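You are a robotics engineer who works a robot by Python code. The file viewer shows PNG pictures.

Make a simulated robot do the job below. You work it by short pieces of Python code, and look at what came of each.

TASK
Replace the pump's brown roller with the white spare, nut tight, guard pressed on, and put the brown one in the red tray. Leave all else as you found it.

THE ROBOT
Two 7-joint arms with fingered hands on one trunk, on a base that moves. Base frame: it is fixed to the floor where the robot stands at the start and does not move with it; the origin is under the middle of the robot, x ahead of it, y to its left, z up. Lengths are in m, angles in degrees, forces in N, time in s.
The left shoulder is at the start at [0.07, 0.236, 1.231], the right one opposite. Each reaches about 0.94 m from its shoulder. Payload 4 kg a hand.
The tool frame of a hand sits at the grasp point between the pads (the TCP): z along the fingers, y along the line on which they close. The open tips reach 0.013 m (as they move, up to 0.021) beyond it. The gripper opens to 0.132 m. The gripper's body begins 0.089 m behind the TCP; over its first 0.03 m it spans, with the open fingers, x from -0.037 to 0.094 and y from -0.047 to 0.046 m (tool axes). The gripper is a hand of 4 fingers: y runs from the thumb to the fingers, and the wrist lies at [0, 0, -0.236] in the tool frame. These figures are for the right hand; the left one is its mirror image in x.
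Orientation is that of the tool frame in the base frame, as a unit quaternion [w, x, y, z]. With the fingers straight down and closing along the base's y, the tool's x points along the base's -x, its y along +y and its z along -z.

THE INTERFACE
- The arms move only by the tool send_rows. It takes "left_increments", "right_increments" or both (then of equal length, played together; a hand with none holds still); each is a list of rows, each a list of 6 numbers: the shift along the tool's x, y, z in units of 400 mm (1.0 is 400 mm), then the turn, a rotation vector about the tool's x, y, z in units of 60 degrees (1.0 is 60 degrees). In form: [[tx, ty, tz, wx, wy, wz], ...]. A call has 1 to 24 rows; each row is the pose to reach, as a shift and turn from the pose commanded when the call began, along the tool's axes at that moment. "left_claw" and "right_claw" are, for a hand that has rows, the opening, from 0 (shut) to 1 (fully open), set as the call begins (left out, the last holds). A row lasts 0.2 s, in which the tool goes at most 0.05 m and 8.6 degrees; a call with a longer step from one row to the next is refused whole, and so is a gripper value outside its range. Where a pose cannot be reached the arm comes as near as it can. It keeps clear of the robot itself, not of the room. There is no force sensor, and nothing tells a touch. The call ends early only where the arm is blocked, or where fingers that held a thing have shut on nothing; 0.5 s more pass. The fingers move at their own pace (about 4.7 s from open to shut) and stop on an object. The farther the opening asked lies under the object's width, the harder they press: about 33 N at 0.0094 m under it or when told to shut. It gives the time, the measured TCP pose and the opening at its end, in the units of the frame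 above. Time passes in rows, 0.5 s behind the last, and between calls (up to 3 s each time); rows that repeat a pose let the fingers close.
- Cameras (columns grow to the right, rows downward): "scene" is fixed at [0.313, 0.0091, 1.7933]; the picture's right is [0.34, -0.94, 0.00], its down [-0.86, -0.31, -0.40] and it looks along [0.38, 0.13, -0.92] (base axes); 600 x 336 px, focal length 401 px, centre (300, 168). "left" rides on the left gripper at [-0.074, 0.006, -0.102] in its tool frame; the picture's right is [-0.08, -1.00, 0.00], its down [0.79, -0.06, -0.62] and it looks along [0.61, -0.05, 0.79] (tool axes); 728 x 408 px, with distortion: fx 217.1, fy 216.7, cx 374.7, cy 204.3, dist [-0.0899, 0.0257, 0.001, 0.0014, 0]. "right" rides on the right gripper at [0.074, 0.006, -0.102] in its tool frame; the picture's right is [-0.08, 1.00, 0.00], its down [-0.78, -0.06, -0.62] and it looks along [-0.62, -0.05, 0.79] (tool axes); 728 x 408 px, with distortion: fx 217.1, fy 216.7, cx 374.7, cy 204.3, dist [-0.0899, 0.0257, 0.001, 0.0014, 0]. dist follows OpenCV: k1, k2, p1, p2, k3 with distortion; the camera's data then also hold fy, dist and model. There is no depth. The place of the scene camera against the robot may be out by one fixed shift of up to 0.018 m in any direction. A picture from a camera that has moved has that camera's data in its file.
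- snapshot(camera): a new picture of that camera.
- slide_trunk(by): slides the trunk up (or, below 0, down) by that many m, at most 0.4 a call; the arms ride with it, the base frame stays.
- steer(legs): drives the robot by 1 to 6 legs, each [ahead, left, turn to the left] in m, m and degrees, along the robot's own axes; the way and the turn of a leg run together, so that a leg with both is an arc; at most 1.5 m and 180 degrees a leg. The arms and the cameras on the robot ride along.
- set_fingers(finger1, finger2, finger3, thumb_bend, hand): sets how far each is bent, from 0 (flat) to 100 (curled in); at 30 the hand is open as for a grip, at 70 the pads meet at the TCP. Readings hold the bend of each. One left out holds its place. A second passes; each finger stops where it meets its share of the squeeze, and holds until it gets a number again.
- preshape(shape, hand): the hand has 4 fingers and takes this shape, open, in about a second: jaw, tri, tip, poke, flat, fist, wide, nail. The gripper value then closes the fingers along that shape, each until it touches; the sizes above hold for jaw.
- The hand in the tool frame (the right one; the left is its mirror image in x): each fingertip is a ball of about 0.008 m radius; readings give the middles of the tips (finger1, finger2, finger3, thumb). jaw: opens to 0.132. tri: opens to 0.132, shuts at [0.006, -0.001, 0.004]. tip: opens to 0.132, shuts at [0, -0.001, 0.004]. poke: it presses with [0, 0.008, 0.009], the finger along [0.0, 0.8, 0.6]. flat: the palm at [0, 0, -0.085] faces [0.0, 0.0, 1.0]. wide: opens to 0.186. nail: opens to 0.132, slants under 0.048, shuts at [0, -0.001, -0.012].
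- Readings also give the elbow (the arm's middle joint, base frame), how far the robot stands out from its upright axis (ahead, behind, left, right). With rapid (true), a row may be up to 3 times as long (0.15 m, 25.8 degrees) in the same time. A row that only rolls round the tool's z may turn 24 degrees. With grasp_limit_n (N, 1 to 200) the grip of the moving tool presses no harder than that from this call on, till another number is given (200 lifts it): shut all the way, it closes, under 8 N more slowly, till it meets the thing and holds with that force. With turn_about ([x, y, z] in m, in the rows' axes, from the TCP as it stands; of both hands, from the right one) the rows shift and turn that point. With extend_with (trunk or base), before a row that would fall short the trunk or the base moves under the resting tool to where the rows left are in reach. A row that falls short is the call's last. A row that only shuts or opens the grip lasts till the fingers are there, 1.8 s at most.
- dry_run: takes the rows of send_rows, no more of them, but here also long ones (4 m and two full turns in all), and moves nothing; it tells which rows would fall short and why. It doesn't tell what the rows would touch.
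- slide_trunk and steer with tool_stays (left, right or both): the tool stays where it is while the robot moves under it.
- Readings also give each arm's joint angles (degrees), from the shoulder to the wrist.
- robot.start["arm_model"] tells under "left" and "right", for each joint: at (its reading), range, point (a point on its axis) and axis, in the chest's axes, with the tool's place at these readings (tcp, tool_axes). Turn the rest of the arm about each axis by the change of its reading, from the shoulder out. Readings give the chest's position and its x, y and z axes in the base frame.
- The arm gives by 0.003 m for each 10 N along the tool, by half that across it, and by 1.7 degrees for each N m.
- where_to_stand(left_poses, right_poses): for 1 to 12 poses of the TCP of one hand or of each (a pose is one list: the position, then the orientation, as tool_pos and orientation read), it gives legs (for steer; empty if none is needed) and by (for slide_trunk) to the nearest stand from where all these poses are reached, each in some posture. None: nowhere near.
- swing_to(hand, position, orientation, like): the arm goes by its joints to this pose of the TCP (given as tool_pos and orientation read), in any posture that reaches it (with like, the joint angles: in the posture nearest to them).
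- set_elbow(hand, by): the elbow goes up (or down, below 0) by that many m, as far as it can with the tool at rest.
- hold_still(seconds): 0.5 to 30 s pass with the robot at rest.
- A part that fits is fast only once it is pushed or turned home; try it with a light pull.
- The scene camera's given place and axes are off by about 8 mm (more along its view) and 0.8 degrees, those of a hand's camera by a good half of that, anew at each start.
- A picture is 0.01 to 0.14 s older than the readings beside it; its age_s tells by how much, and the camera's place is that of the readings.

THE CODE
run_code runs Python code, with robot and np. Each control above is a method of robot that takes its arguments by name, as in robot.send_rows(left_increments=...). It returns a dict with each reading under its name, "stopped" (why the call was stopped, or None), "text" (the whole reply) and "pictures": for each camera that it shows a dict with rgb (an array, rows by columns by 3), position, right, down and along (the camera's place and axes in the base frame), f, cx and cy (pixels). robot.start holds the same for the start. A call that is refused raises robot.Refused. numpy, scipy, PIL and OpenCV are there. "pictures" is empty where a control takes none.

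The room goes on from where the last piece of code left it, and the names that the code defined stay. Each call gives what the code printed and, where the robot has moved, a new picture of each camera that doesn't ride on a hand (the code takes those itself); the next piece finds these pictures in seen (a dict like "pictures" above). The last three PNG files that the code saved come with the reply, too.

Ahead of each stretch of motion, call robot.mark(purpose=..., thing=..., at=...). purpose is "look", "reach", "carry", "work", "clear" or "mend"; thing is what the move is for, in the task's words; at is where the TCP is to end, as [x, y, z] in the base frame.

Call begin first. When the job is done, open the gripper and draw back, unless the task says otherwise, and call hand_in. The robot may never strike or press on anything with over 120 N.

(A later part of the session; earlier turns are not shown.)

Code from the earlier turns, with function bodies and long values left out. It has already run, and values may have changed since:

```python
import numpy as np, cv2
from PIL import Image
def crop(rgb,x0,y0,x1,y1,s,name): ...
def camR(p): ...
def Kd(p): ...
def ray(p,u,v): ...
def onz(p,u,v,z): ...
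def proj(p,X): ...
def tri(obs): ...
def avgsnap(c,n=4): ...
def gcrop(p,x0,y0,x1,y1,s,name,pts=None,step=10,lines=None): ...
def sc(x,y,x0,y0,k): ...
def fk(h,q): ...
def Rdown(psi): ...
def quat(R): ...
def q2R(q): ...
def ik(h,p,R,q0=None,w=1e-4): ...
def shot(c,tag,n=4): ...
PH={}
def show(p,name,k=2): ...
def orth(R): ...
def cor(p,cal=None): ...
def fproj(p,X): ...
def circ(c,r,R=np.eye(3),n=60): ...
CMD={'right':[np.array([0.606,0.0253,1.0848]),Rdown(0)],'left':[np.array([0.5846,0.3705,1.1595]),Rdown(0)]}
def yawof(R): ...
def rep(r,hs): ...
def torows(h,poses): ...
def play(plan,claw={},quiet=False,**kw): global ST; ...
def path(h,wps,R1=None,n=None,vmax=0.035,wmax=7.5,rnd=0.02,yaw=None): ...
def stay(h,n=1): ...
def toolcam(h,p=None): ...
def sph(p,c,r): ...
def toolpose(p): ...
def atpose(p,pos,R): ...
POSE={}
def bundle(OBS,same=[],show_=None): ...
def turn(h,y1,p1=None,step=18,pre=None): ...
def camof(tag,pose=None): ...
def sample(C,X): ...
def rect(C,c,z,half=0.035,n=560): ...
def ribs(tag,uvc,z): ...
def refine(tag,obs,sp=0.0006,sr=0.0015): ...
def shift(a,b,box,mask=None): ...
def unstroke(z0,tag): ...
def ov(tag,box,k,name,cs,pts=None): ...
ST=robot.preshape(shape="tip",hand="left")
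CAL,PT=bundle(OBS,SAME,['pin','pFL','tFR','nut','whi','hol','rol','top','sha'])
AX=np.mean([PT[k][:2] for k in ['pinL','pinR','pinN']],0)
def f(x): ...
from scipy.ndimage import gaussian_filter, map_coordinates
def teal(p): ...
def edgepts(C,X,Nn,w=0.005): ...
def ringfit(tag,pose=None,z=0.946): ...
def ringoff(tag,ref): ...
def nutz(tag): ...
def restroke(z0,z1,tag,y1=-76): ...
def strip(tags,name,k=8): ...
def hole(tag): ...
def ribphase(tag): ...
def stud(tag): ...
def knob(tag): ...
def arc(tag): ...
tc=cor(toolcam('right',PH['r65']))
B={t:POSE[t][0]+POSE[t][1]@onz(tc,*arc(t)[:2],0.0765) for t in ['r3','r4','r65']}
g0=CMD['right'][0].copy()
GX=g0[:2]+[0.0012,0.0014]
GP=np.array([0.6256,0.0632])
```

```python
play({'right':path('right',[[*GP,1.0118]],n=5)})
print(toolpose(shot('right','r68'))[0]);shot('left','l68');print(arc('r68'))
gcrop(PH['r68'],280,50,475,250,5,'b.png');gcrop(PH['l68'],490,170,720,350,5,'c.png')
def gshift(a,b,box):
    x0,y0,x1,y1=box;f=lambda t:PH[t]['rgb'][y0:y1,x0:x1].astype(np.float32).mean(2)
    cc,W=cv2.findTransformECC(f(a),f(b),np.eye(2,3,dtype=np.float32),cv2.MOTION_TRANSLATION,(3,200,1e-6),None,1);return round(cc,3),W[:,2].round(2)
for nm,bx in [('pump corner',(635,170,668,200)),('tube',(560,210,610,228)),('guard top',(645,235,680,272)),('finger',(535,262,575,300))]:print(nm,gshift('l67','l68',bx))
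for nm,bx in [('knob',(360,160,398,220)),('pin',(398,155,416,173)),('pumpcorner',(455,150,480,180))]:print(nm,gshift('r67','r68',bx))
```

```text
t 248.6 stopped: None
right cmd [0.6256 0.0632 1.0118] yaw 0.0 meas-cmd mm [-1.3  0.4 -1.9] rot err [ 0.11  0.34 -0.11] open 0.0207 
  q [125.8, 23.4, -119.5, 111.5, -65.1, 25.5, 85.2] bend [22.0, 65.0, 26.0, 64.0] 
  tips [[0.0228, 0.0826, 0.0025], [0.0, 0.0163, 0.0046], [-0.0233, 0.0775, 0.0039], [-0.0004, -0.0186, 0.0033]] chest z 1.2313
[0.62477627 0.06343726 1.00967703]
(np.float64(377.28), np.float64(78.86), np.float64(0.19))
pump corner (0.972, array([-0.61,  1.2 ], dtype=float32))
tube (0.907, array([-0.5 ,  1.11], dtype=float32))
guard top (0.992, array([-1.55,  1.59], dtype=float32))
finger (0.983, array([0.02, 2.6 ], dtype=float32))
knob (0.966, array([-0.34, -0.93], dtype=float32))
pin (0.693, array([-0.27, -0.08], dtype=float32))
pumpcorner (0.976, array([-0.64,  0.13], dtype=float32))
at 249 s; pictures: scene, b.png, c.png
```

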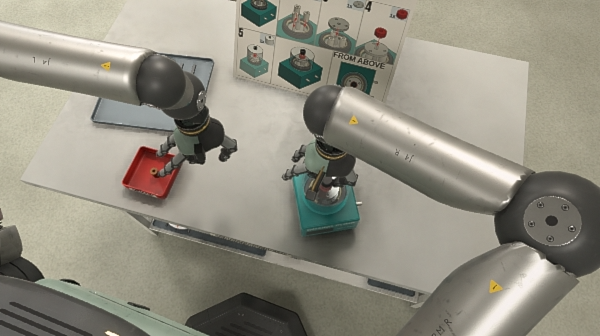

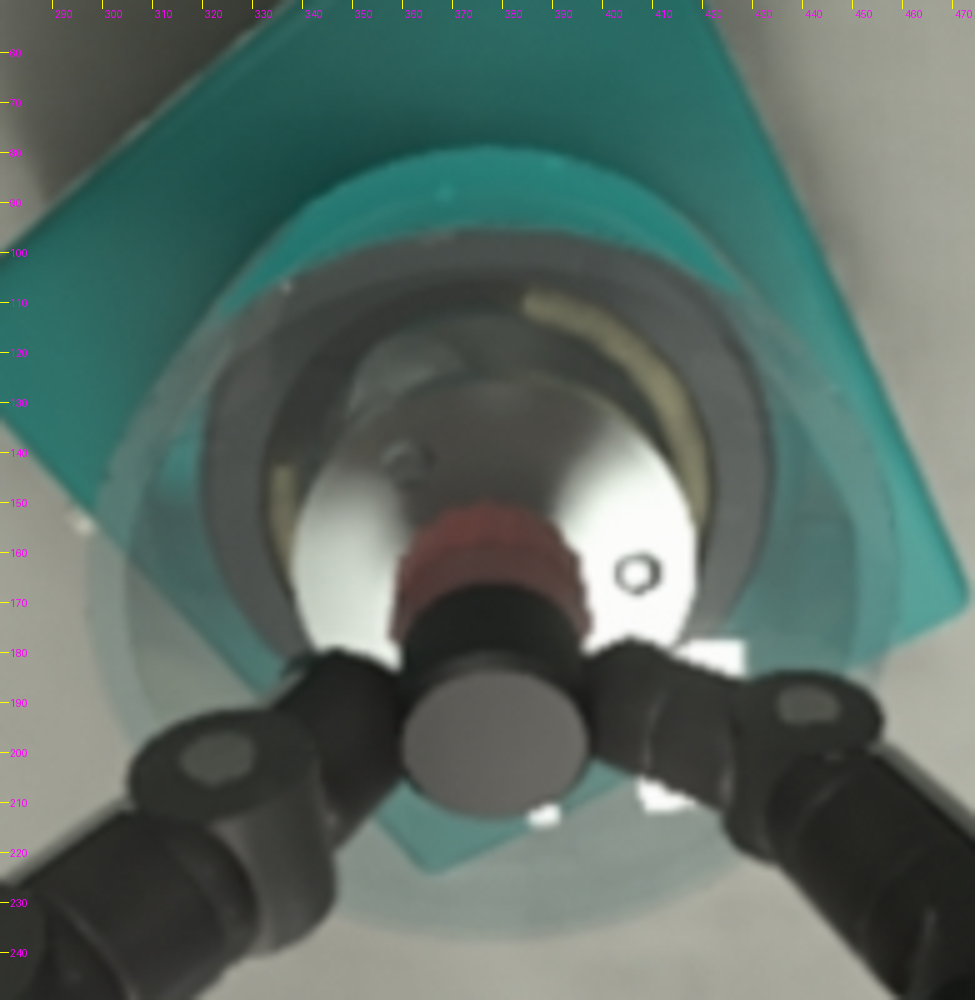

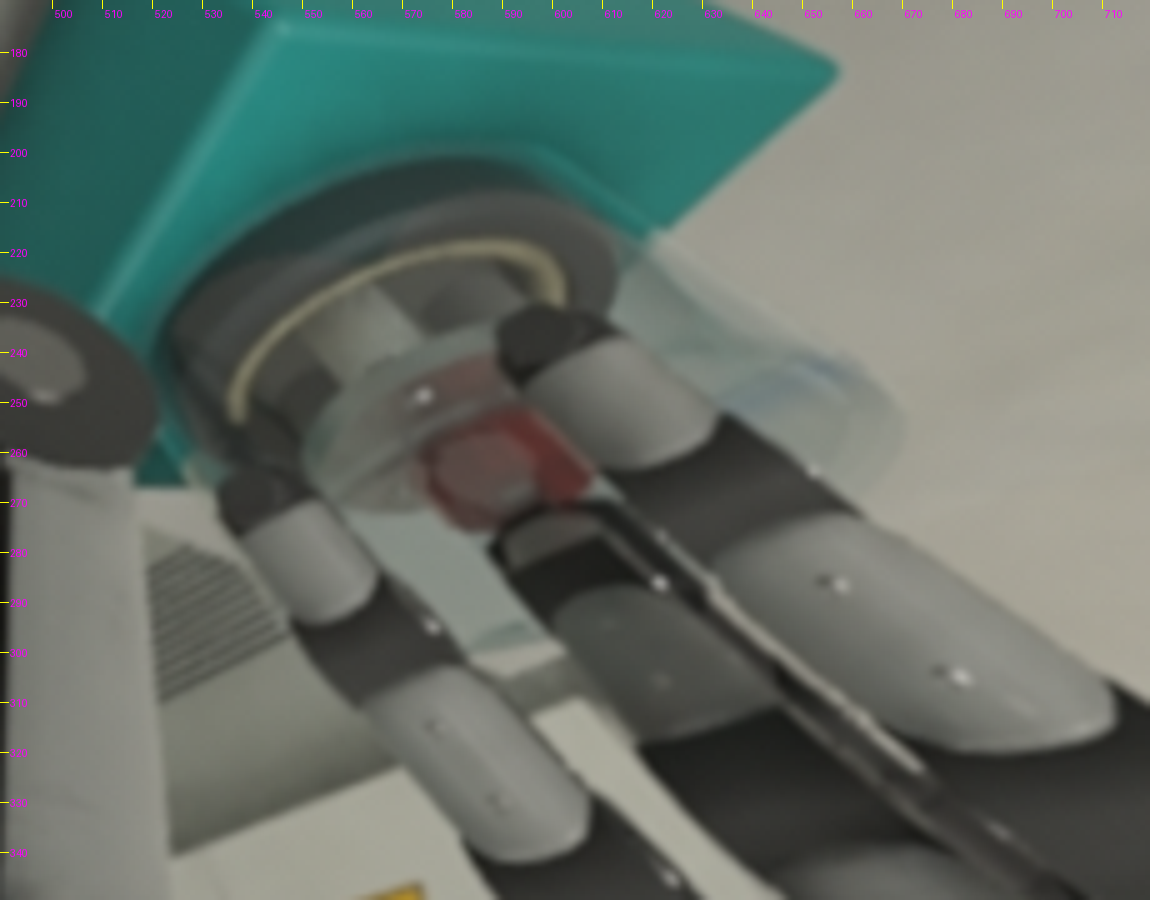

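```python
play({'right':path('right',[[*GP,1.0132]],n=2)})
print(toolpose(shot('right','r69'))[0]);shot('left','l69');print(arc('r69'))
gcrop(PH['r69'],280,50,475,250,4,'b.png');gcrop(PH['l69'],490,170,720,350,5,'c.png')
for nm,bx in [('pump corner',(635,170,668,200)),('tube',(560,210,610,228)),('guard top',(645,235,680,272)),('finger',(535,262,575,300))]:print(nm,gshift('l68','l69',bx))
for nm,bx in [('knob',(360,160,398,220)),('pin',(398,155,416,173)),('pumpcorner',(455,150,480,180))]:print(nm,gshift('r68','r69',bx))
```

```text
t 249.5 stopped: None
right cmd [0.6256 0.0632 1.0132] yaw 0.0 meas-cmd mm [-0.7  0.4  2.4] rot err [ 0.    0.34 -0.  ] open 0.0207 
  q [126.2, 23.5, -119.2, 111.4, -65.4, 25.9, 85.1] bend [22.0, 65.0, 26.0, 64.0] 
  tips [[0.0228, 0.0826, 0.0025], [0.0, 0.0163, 0.0046], [-0.0233, 0.0775, 0.0039], [-0.0004, -0.0186, 0.0033]] chest z 1.2316
[0.62479229 0.06415546 1.01426531]
(np.float64(376.49), np.float64(78.84), np.float64(0.15))
pump corner (0.923, array([-0.62, -0.26], dtype=float32))
tube (0.925, array([-0.12, -0.29], dtype=float32))
guard top (0.918, array([6.19, 4.42], dtype=float32))
finger (0.948, array([3.61, 4.83], dtype=float32))
knob (0.944, array([-0.29,  0.32], dtype=float32))
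pin (0.851, array([-0.32, -3.03], dtype=float32))
pumpcorner (0.853, array([-1.32, -2.52], dtype=float32))
at 249 s; pictures: scene, b.png, c.png
```

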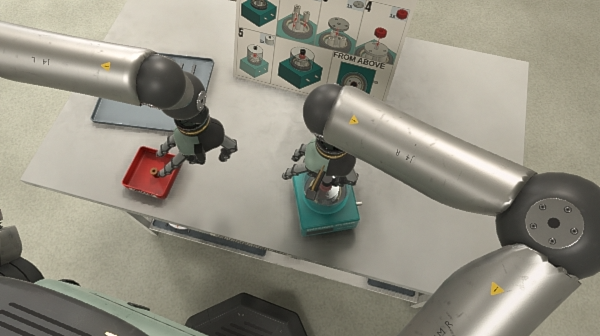

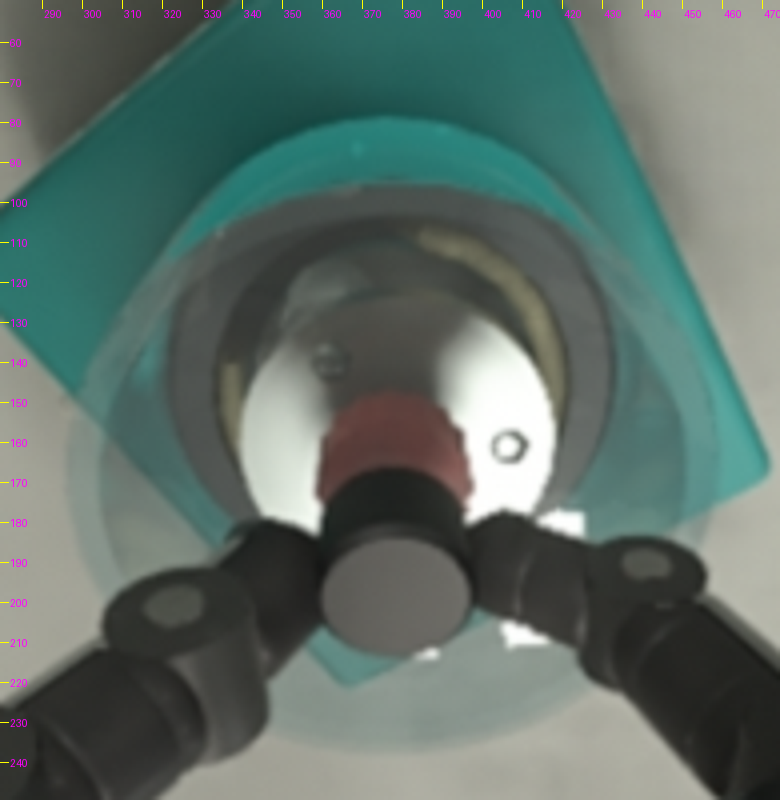

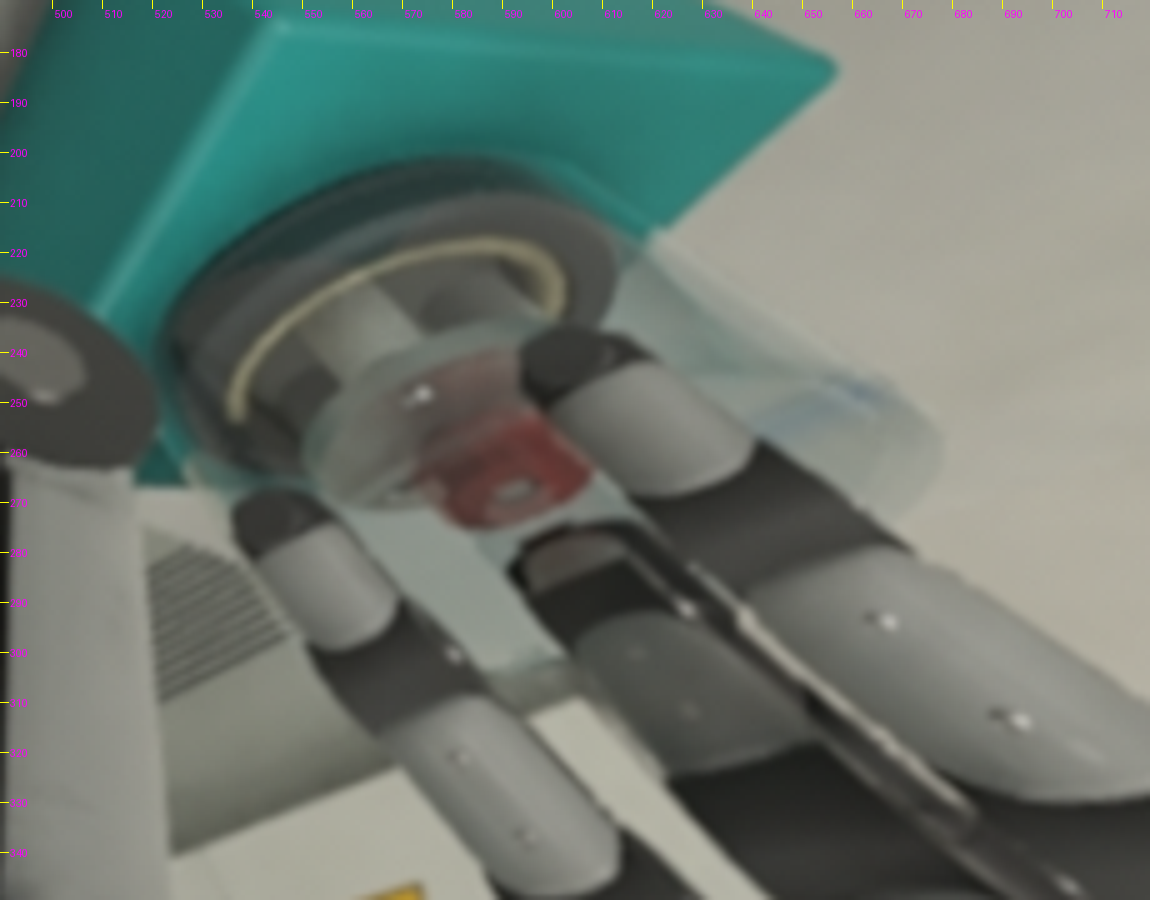

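```python
robot.mark(purpose="mend",thing="guard",at=[*AX,1.030])
GP=np.array([0.6258,0.0633])
play({'right':path('right',[[*GP,1.030]],n=4)})
print(toolpose(shot('right','r70'))[0],arc('r70'))
pos,R=toolpose(PH['r70']);e=(pos+R@onz(tc,*arc('r70')[:2],0.0765)-B['r4'])[:2];print(e*1000)
assert np.linalg.norm(e)<0.002
robot.mark(purpose="work",thing="guard",at=[*AX,1.008])
play({'right':path('right',[[*(GP-0.6*e),1.024],[*GP,1.010],[*GP,1.000]],n=11,rnd=0.002)})
print(toolpose(shot('right','r71'))[0]);shot('left','l71');print(arc('r71'))
gcrop(PH['r71'],280,50,475,250,5,'b.png');gcrop(PH['l71'],490,170,720,350,5,'c.png')
for nm,bx in [('pump corner',(635,170,668,200)),('tube',(560,210,610,228)),('guard top',(645,235,680,272)),('finger',(535,262,575,300))]:print(nm,gshift('l67','l71',bx))
```

```text
t 250.5 stopped: None
right cmd [0.6258 0.0633 1.03  ] yaw 0.0 meas-cmd mm [1.3 0.8 0.3] rot err [-0.11  0.34 -0.  ] open 0.0207 
  q [127.7, 23.6, -118.4, 111.0, -66.7, 27.8, 84.5] bend [22.0, 65.0, 26.0, 64.0] 
  tips [[0.0228, 0.0826, 0.0025], [0.0, 0.0163, 0.0046], [-0.0233, 0.0775, 0.0039], [-0.0004, -0.0186, 0.0033]] chest z 1.2315
[0.62585335 0.06398965 1.02969101] (np.float64(376.0), np.float64(78.78), np.float64(0.16))
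[ 0.02242406 -1.12941929]
t 252.9 stopped: None
right cmd [0.6258 0.0633 1.    ] yaw 0.0 meas-cmd mm [-0.4  1.1  8.3] rot err [ 0.    0.   -0.23] open 0.0213 
  q [125.0, 23.4, -119.0, 111.1, -65.7, 24.7, 85.0] bend [22.0, 66.0, 26.0, 64.0] 
  tips [[0.0228, 0.0826, 0.0025], [0.0, 0.0163, 0.0046], [-0.0233, 0.0775, 0.0039], [-0.0002, -0.0185, 0.0019]] chest z 1.2316
[0.6257838  0.06435971 1.00874634]
(np.float64(377.45), np.float64(78.45), np.float64(0.16))
pump corner (0.997, array([-0.09, -0.06], dtype=float32))
tube (0.996, array([-0.02, -0.04], dtype=float32))
guard top (0.994, array([-0.67, -0.43], dtype=float32))
finger (0.996, array([-0.12, -0.15], dtype=float32))
at 253 s; pictures: scene, b.png, c.png
```

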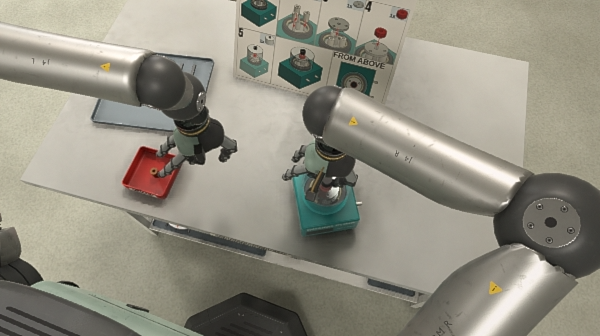

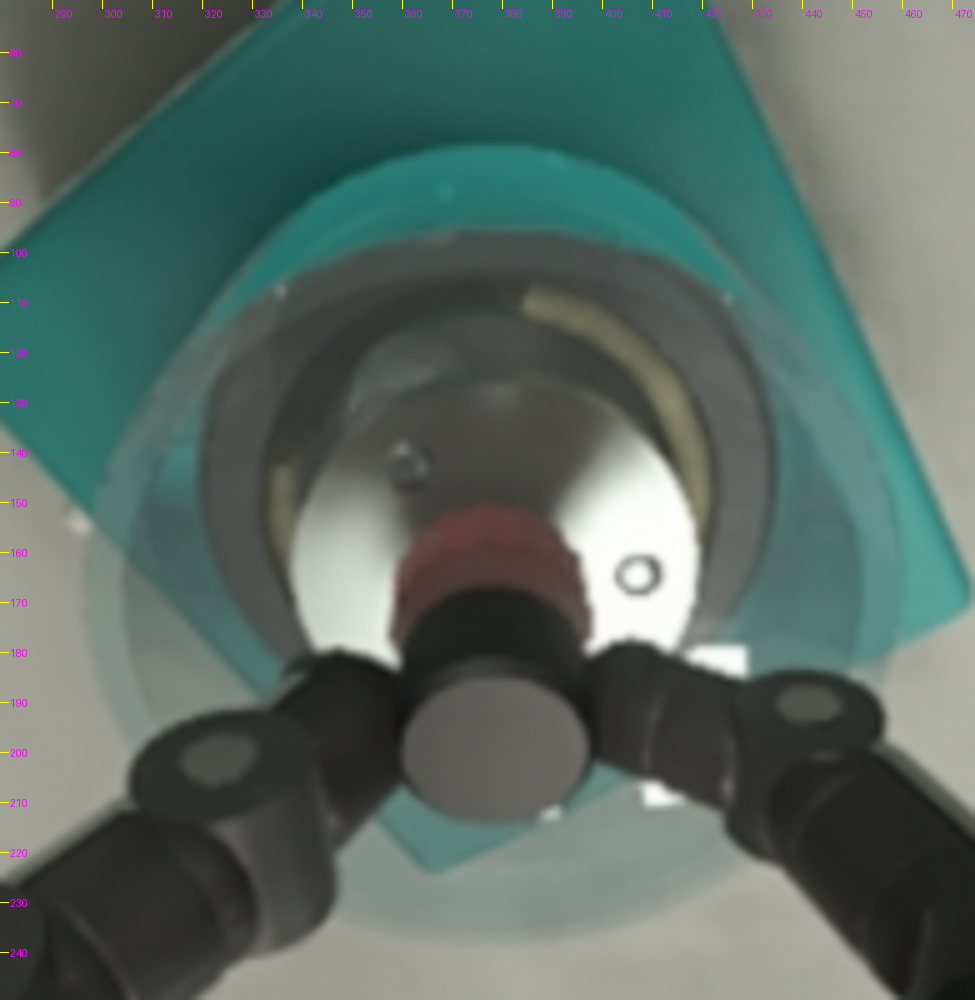

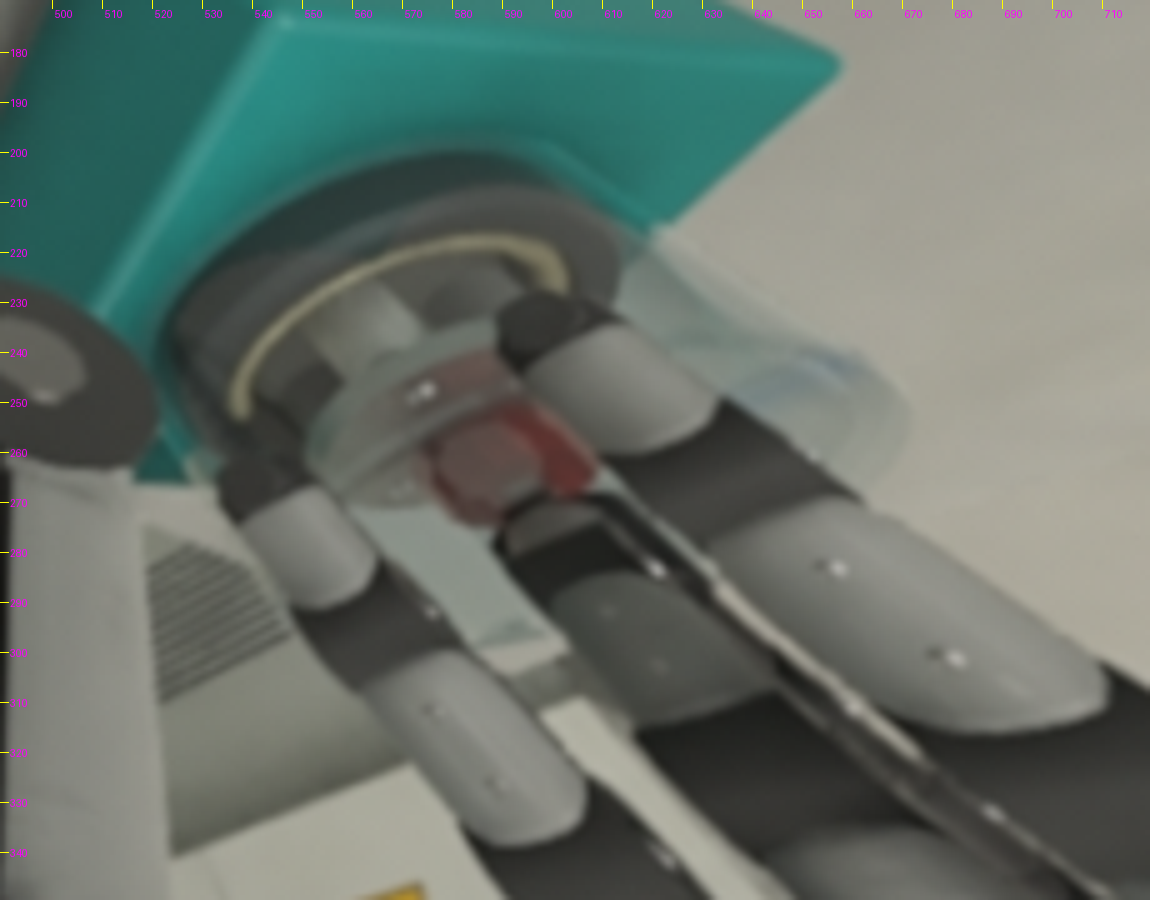

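```python
play({'right':path('right',[[*GP,1.0109]],n=6)})
print(toolpose(shot('right','r72'))[0]);shot('left','l72');print(arc('r72'))
for nm,bx in [('pump corner',(635,170,668,200)),('tube',(560,210,610,228)),('guard top',(645,235,680,272)),('finger',(535,262,575,300))]:print(nm,gshift('l68','l72',bx))
for nm,bx in [('knob',(360,160,398,220)),('pin',(398,155,416,173)),('pumpcorner',(455,150,480,180))]:print(nm,gshift('r68','r72',bx))
gcrop(PH['l72'],490,170,720,350,5,'c.png')
```

```text
t 254.4 stopped: None
right cmd [0.6258 0.0633 1.0109] yaw 0.0 meas-cmd mm [ 0.2  0.  -0.8] rot err [ 0.11  0.34 -0.11] open 0.0207 
  q [125.2, 23.7, -118.7, 111.4, -66.0, 25.2, 84.9] bend [22.0, 65.0, 26.0, 64.0] 
  tips [[0.0228, 0.0826, 0.0025], [0.0, 0.0163, 0.0046], [-0.0233, 0.0775, 0.0039], [-0.0003, -0.018, 0.0025]] chest z 1.2311
[0.62541826 0.06432438 1.00940519]
(np.float64(377.25), np.float64(78.93), np.float64(0.18))
pump corner (0.949, array([-0.33, -0.18], dtype=float32))
tube (0.933, array([ 0.04, -0.28], dtype=float32))
guard top (0.927, array([-0.57, -0.19], dtype=float32))
finger (0.988, array([-0.13, -0.28], dtype=float32))
knob (0.999, array([-0.03,  0.06], dtype=float32))
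pin (0.967, array([-0.02,  0.12], dtype=float32))
pumpcorner (0.994, array([-0.07, -0.02], dtype=float32))
at 254 s; pictures: scene, c.png
```

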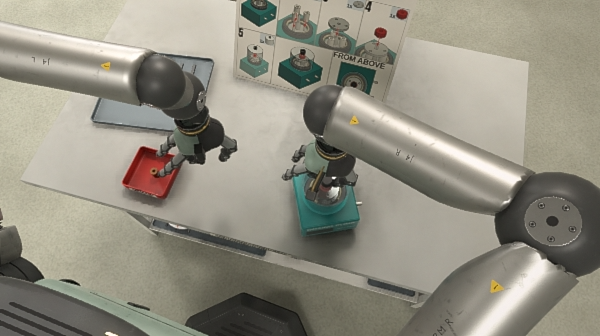

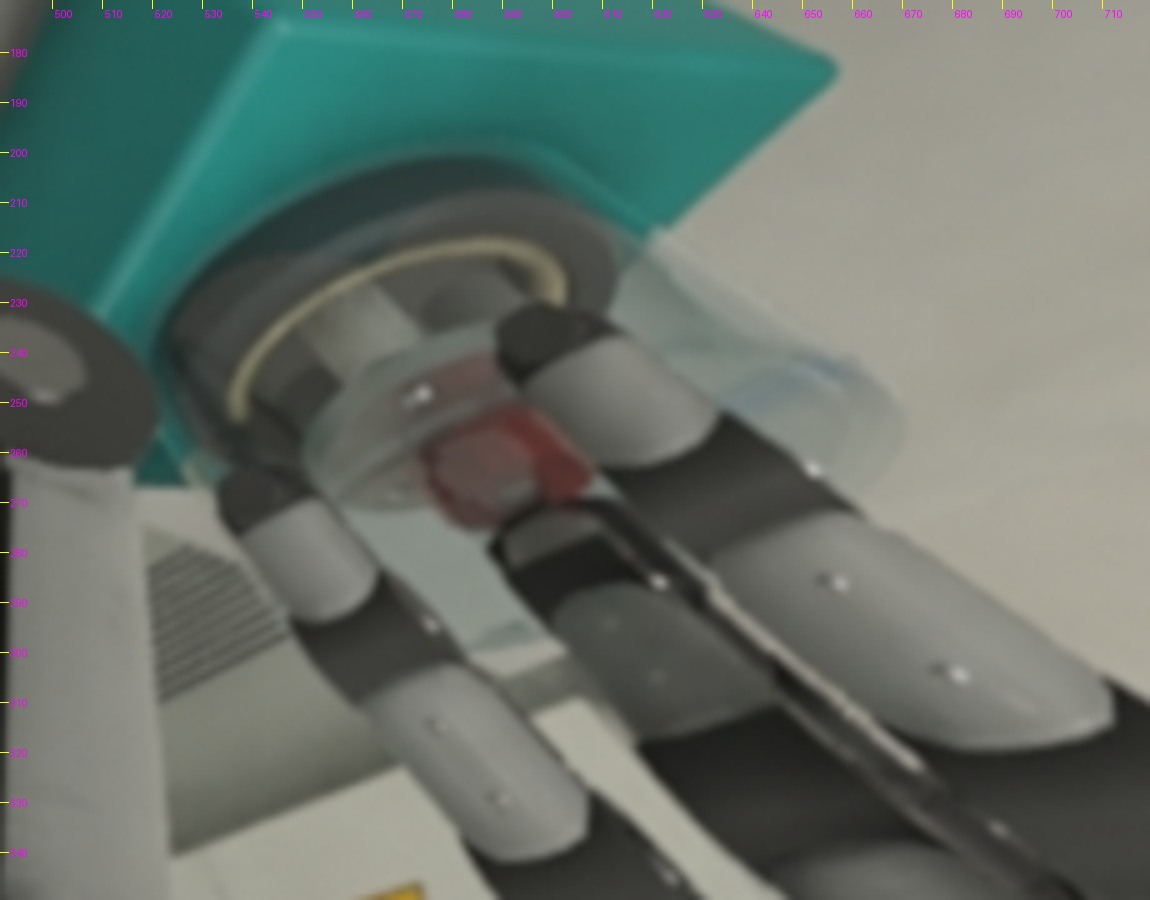

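```python
robot.mark(purpose="clear",thing="guard",at=[0.57,-0.17,1.11])
play({'right':[(np.r_[GP,1.0095],Rdown(0))]*4},claw={'right':0.05})
shot('right','r73')
assert ST['right_opening']>0.03
pr=path('right',[[*GP,1.09],[0.57,-0.17,1.11]],rnd=0.03,n=14)
pl=path('left',[[0.55,0.33,1.11]],n=14)
play({'right':pr,'left':pl},claw={'right':0.132,'left':0.132})
shot('scene','s74',6);shot('left','l74');shot('right','r74')
Image.fromarray(np.hstack([cv2.resize(PH[t]['rgb'][150:245,285:370],None,fx=8,fy=8,interpolation=cv2.INTER_CUBIC) for t in ['s0','s74']])).save('a.png')
cs=[circ(PT['knob'],0.011),circ(PT['knob']-[0,0,0.018],0.051)]
uv=fproj(camof('l74'),PT['shaft'])[0].astype(int)
ov('l74',(uv[0]-90,uv[1]-70,min(728,uv[0]+90),uv[1]+70),6,'b.png',cs)
Image.fromarray(np.hstack([cv2.resize(PH[t]['rgb'][60:250,285:470],None,fx=4,fy=4,interpolation=cv2.INTER_CUBIC) for t in ['r3','r73']])).save('c.png')
print(gshift('s0','s74',(316,168,336,192)),gshift('s0','s74',(295,222,365,242)),gshift('s0','s74',(165,50,220,95)))
```

```text
t 255.6 stopped: None
right cmd [0.6258 0.0633 1.0095] yaw 0.0 meas-cmd mm [-1.4  0.1  0.2] rot err [-0.11  0.23 -0.11] open 0.0462 
  q [125.2, 23.7, -118.6, 111.5, -66.1, 25.1, 85.0] bend [12.0, 56.0, 11.0, 56.0] 
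  tips [[0.0229, 0.0926, -0.0038], [-0.0001, 0.031, 0.0054], [-0.0227, 0.0926, -0.0057], [0.0004, -0.0307, 0.0031]] chest z 1.2313
t 259.3 stopped: None
right cmd [ 0.57 -0.17  1.11] yaw 0.0 meas-cmd mm [-0.5  2.6  0.1] rot err [ 0.    0.23 -0.11] open 0.1322 
  q [154.5, 53.9, -136.0, 119.3, -84.0, 34.1, 52.5] bend [2.0, 30.0, 0.0, 29.0] 
  tips [[0.023, 0.1006, -0.0105], [-0.0003, 0.0736, 0.0053], [-0.0239, 0.1028, -0.0123], [-0.0001, -0.0759, 0.0036]] chest z 1.2312
left cmd [0.55 0.33 1.11] yaw 29.5 meas-cmd mm [-2.2  0.2  2.1] rot err [ 0.14 -0.08  0.16] open 0.132 
  q [142.5, 36.7, -114.8, 126.1, -72.8, 38.0, -64.2] bend [2.0, 30.0, 2.0, 29.0] 
  tips [[-0.0225, 0.1028, -0.0119], [-0.0002, 0.0742, 0.0051], [0.0224, 0.1011, -0.01], [0.0, -0.0755, 0.0041]] chest z 1.2312
(0.983, array([-0.06, -0.16], dtype=float32)) (0.868, array([0.67, 0.14], dtype=float32)) (0.918, array([0.19, 0.  ], dtype=float32))
at 259 s; pictures: scene, a.png, b.png, c.png
```

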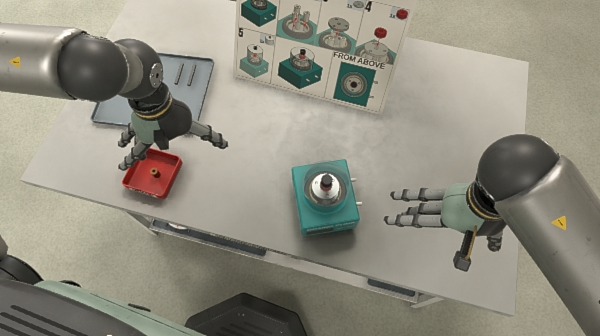

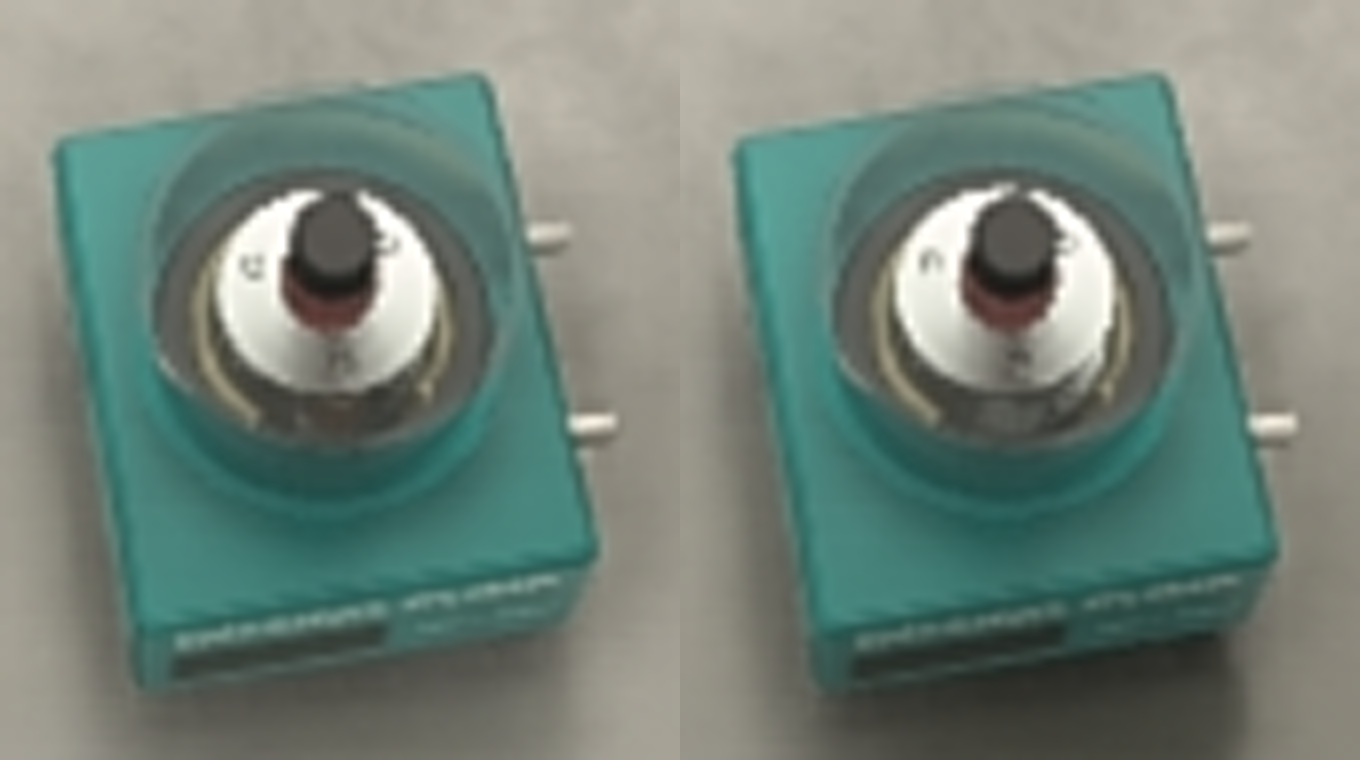

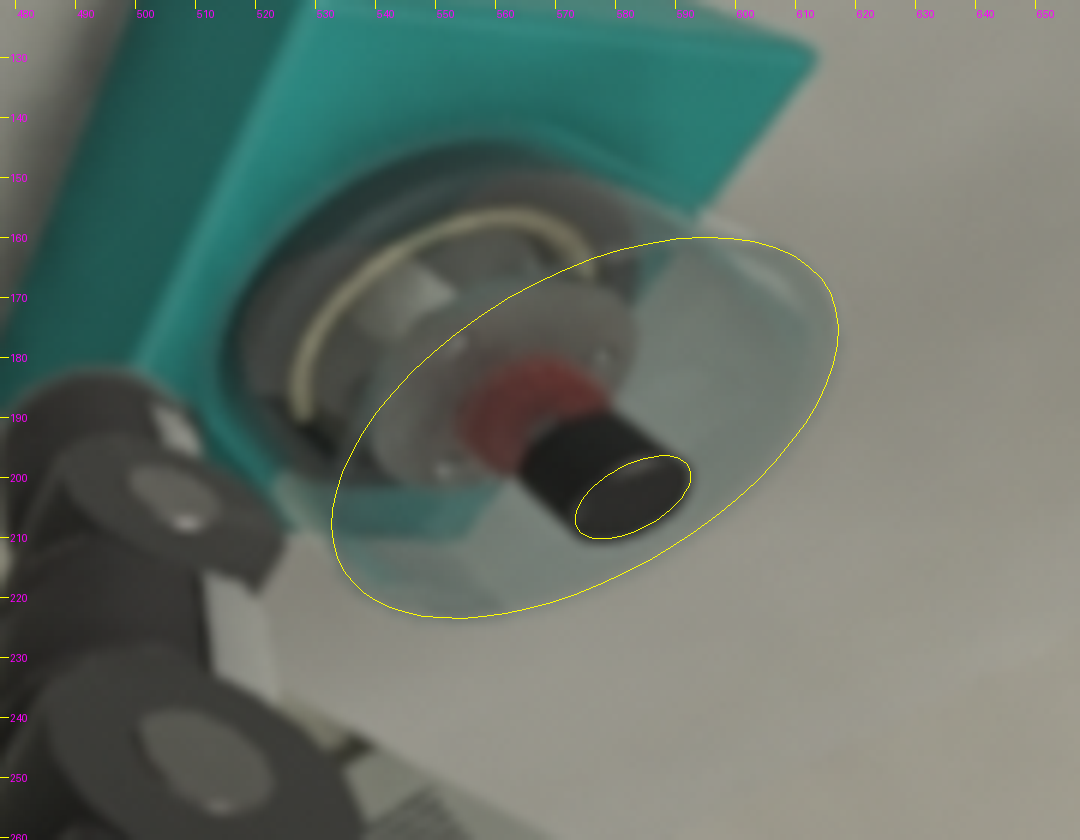

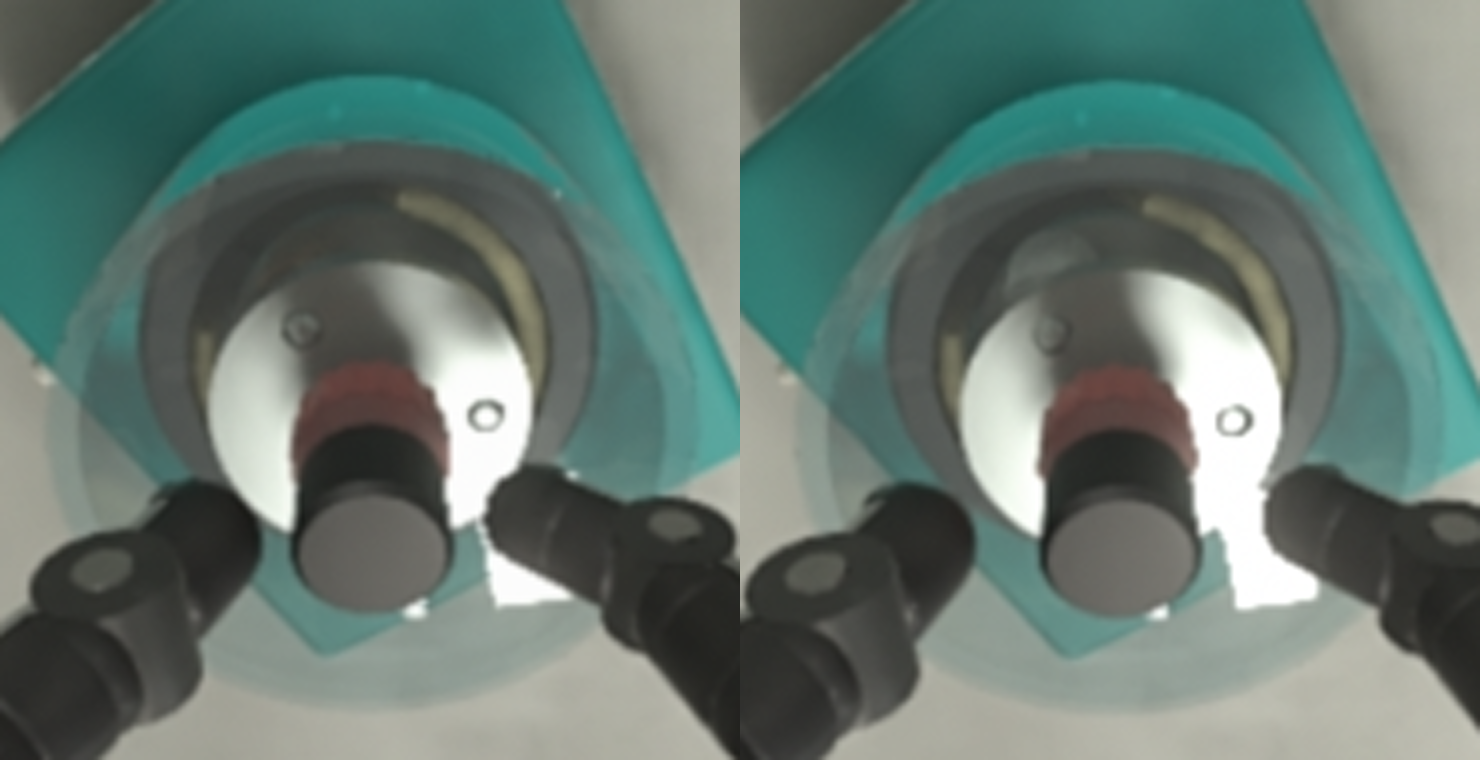

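Request:
hand_in()

```text
Handed in.
```

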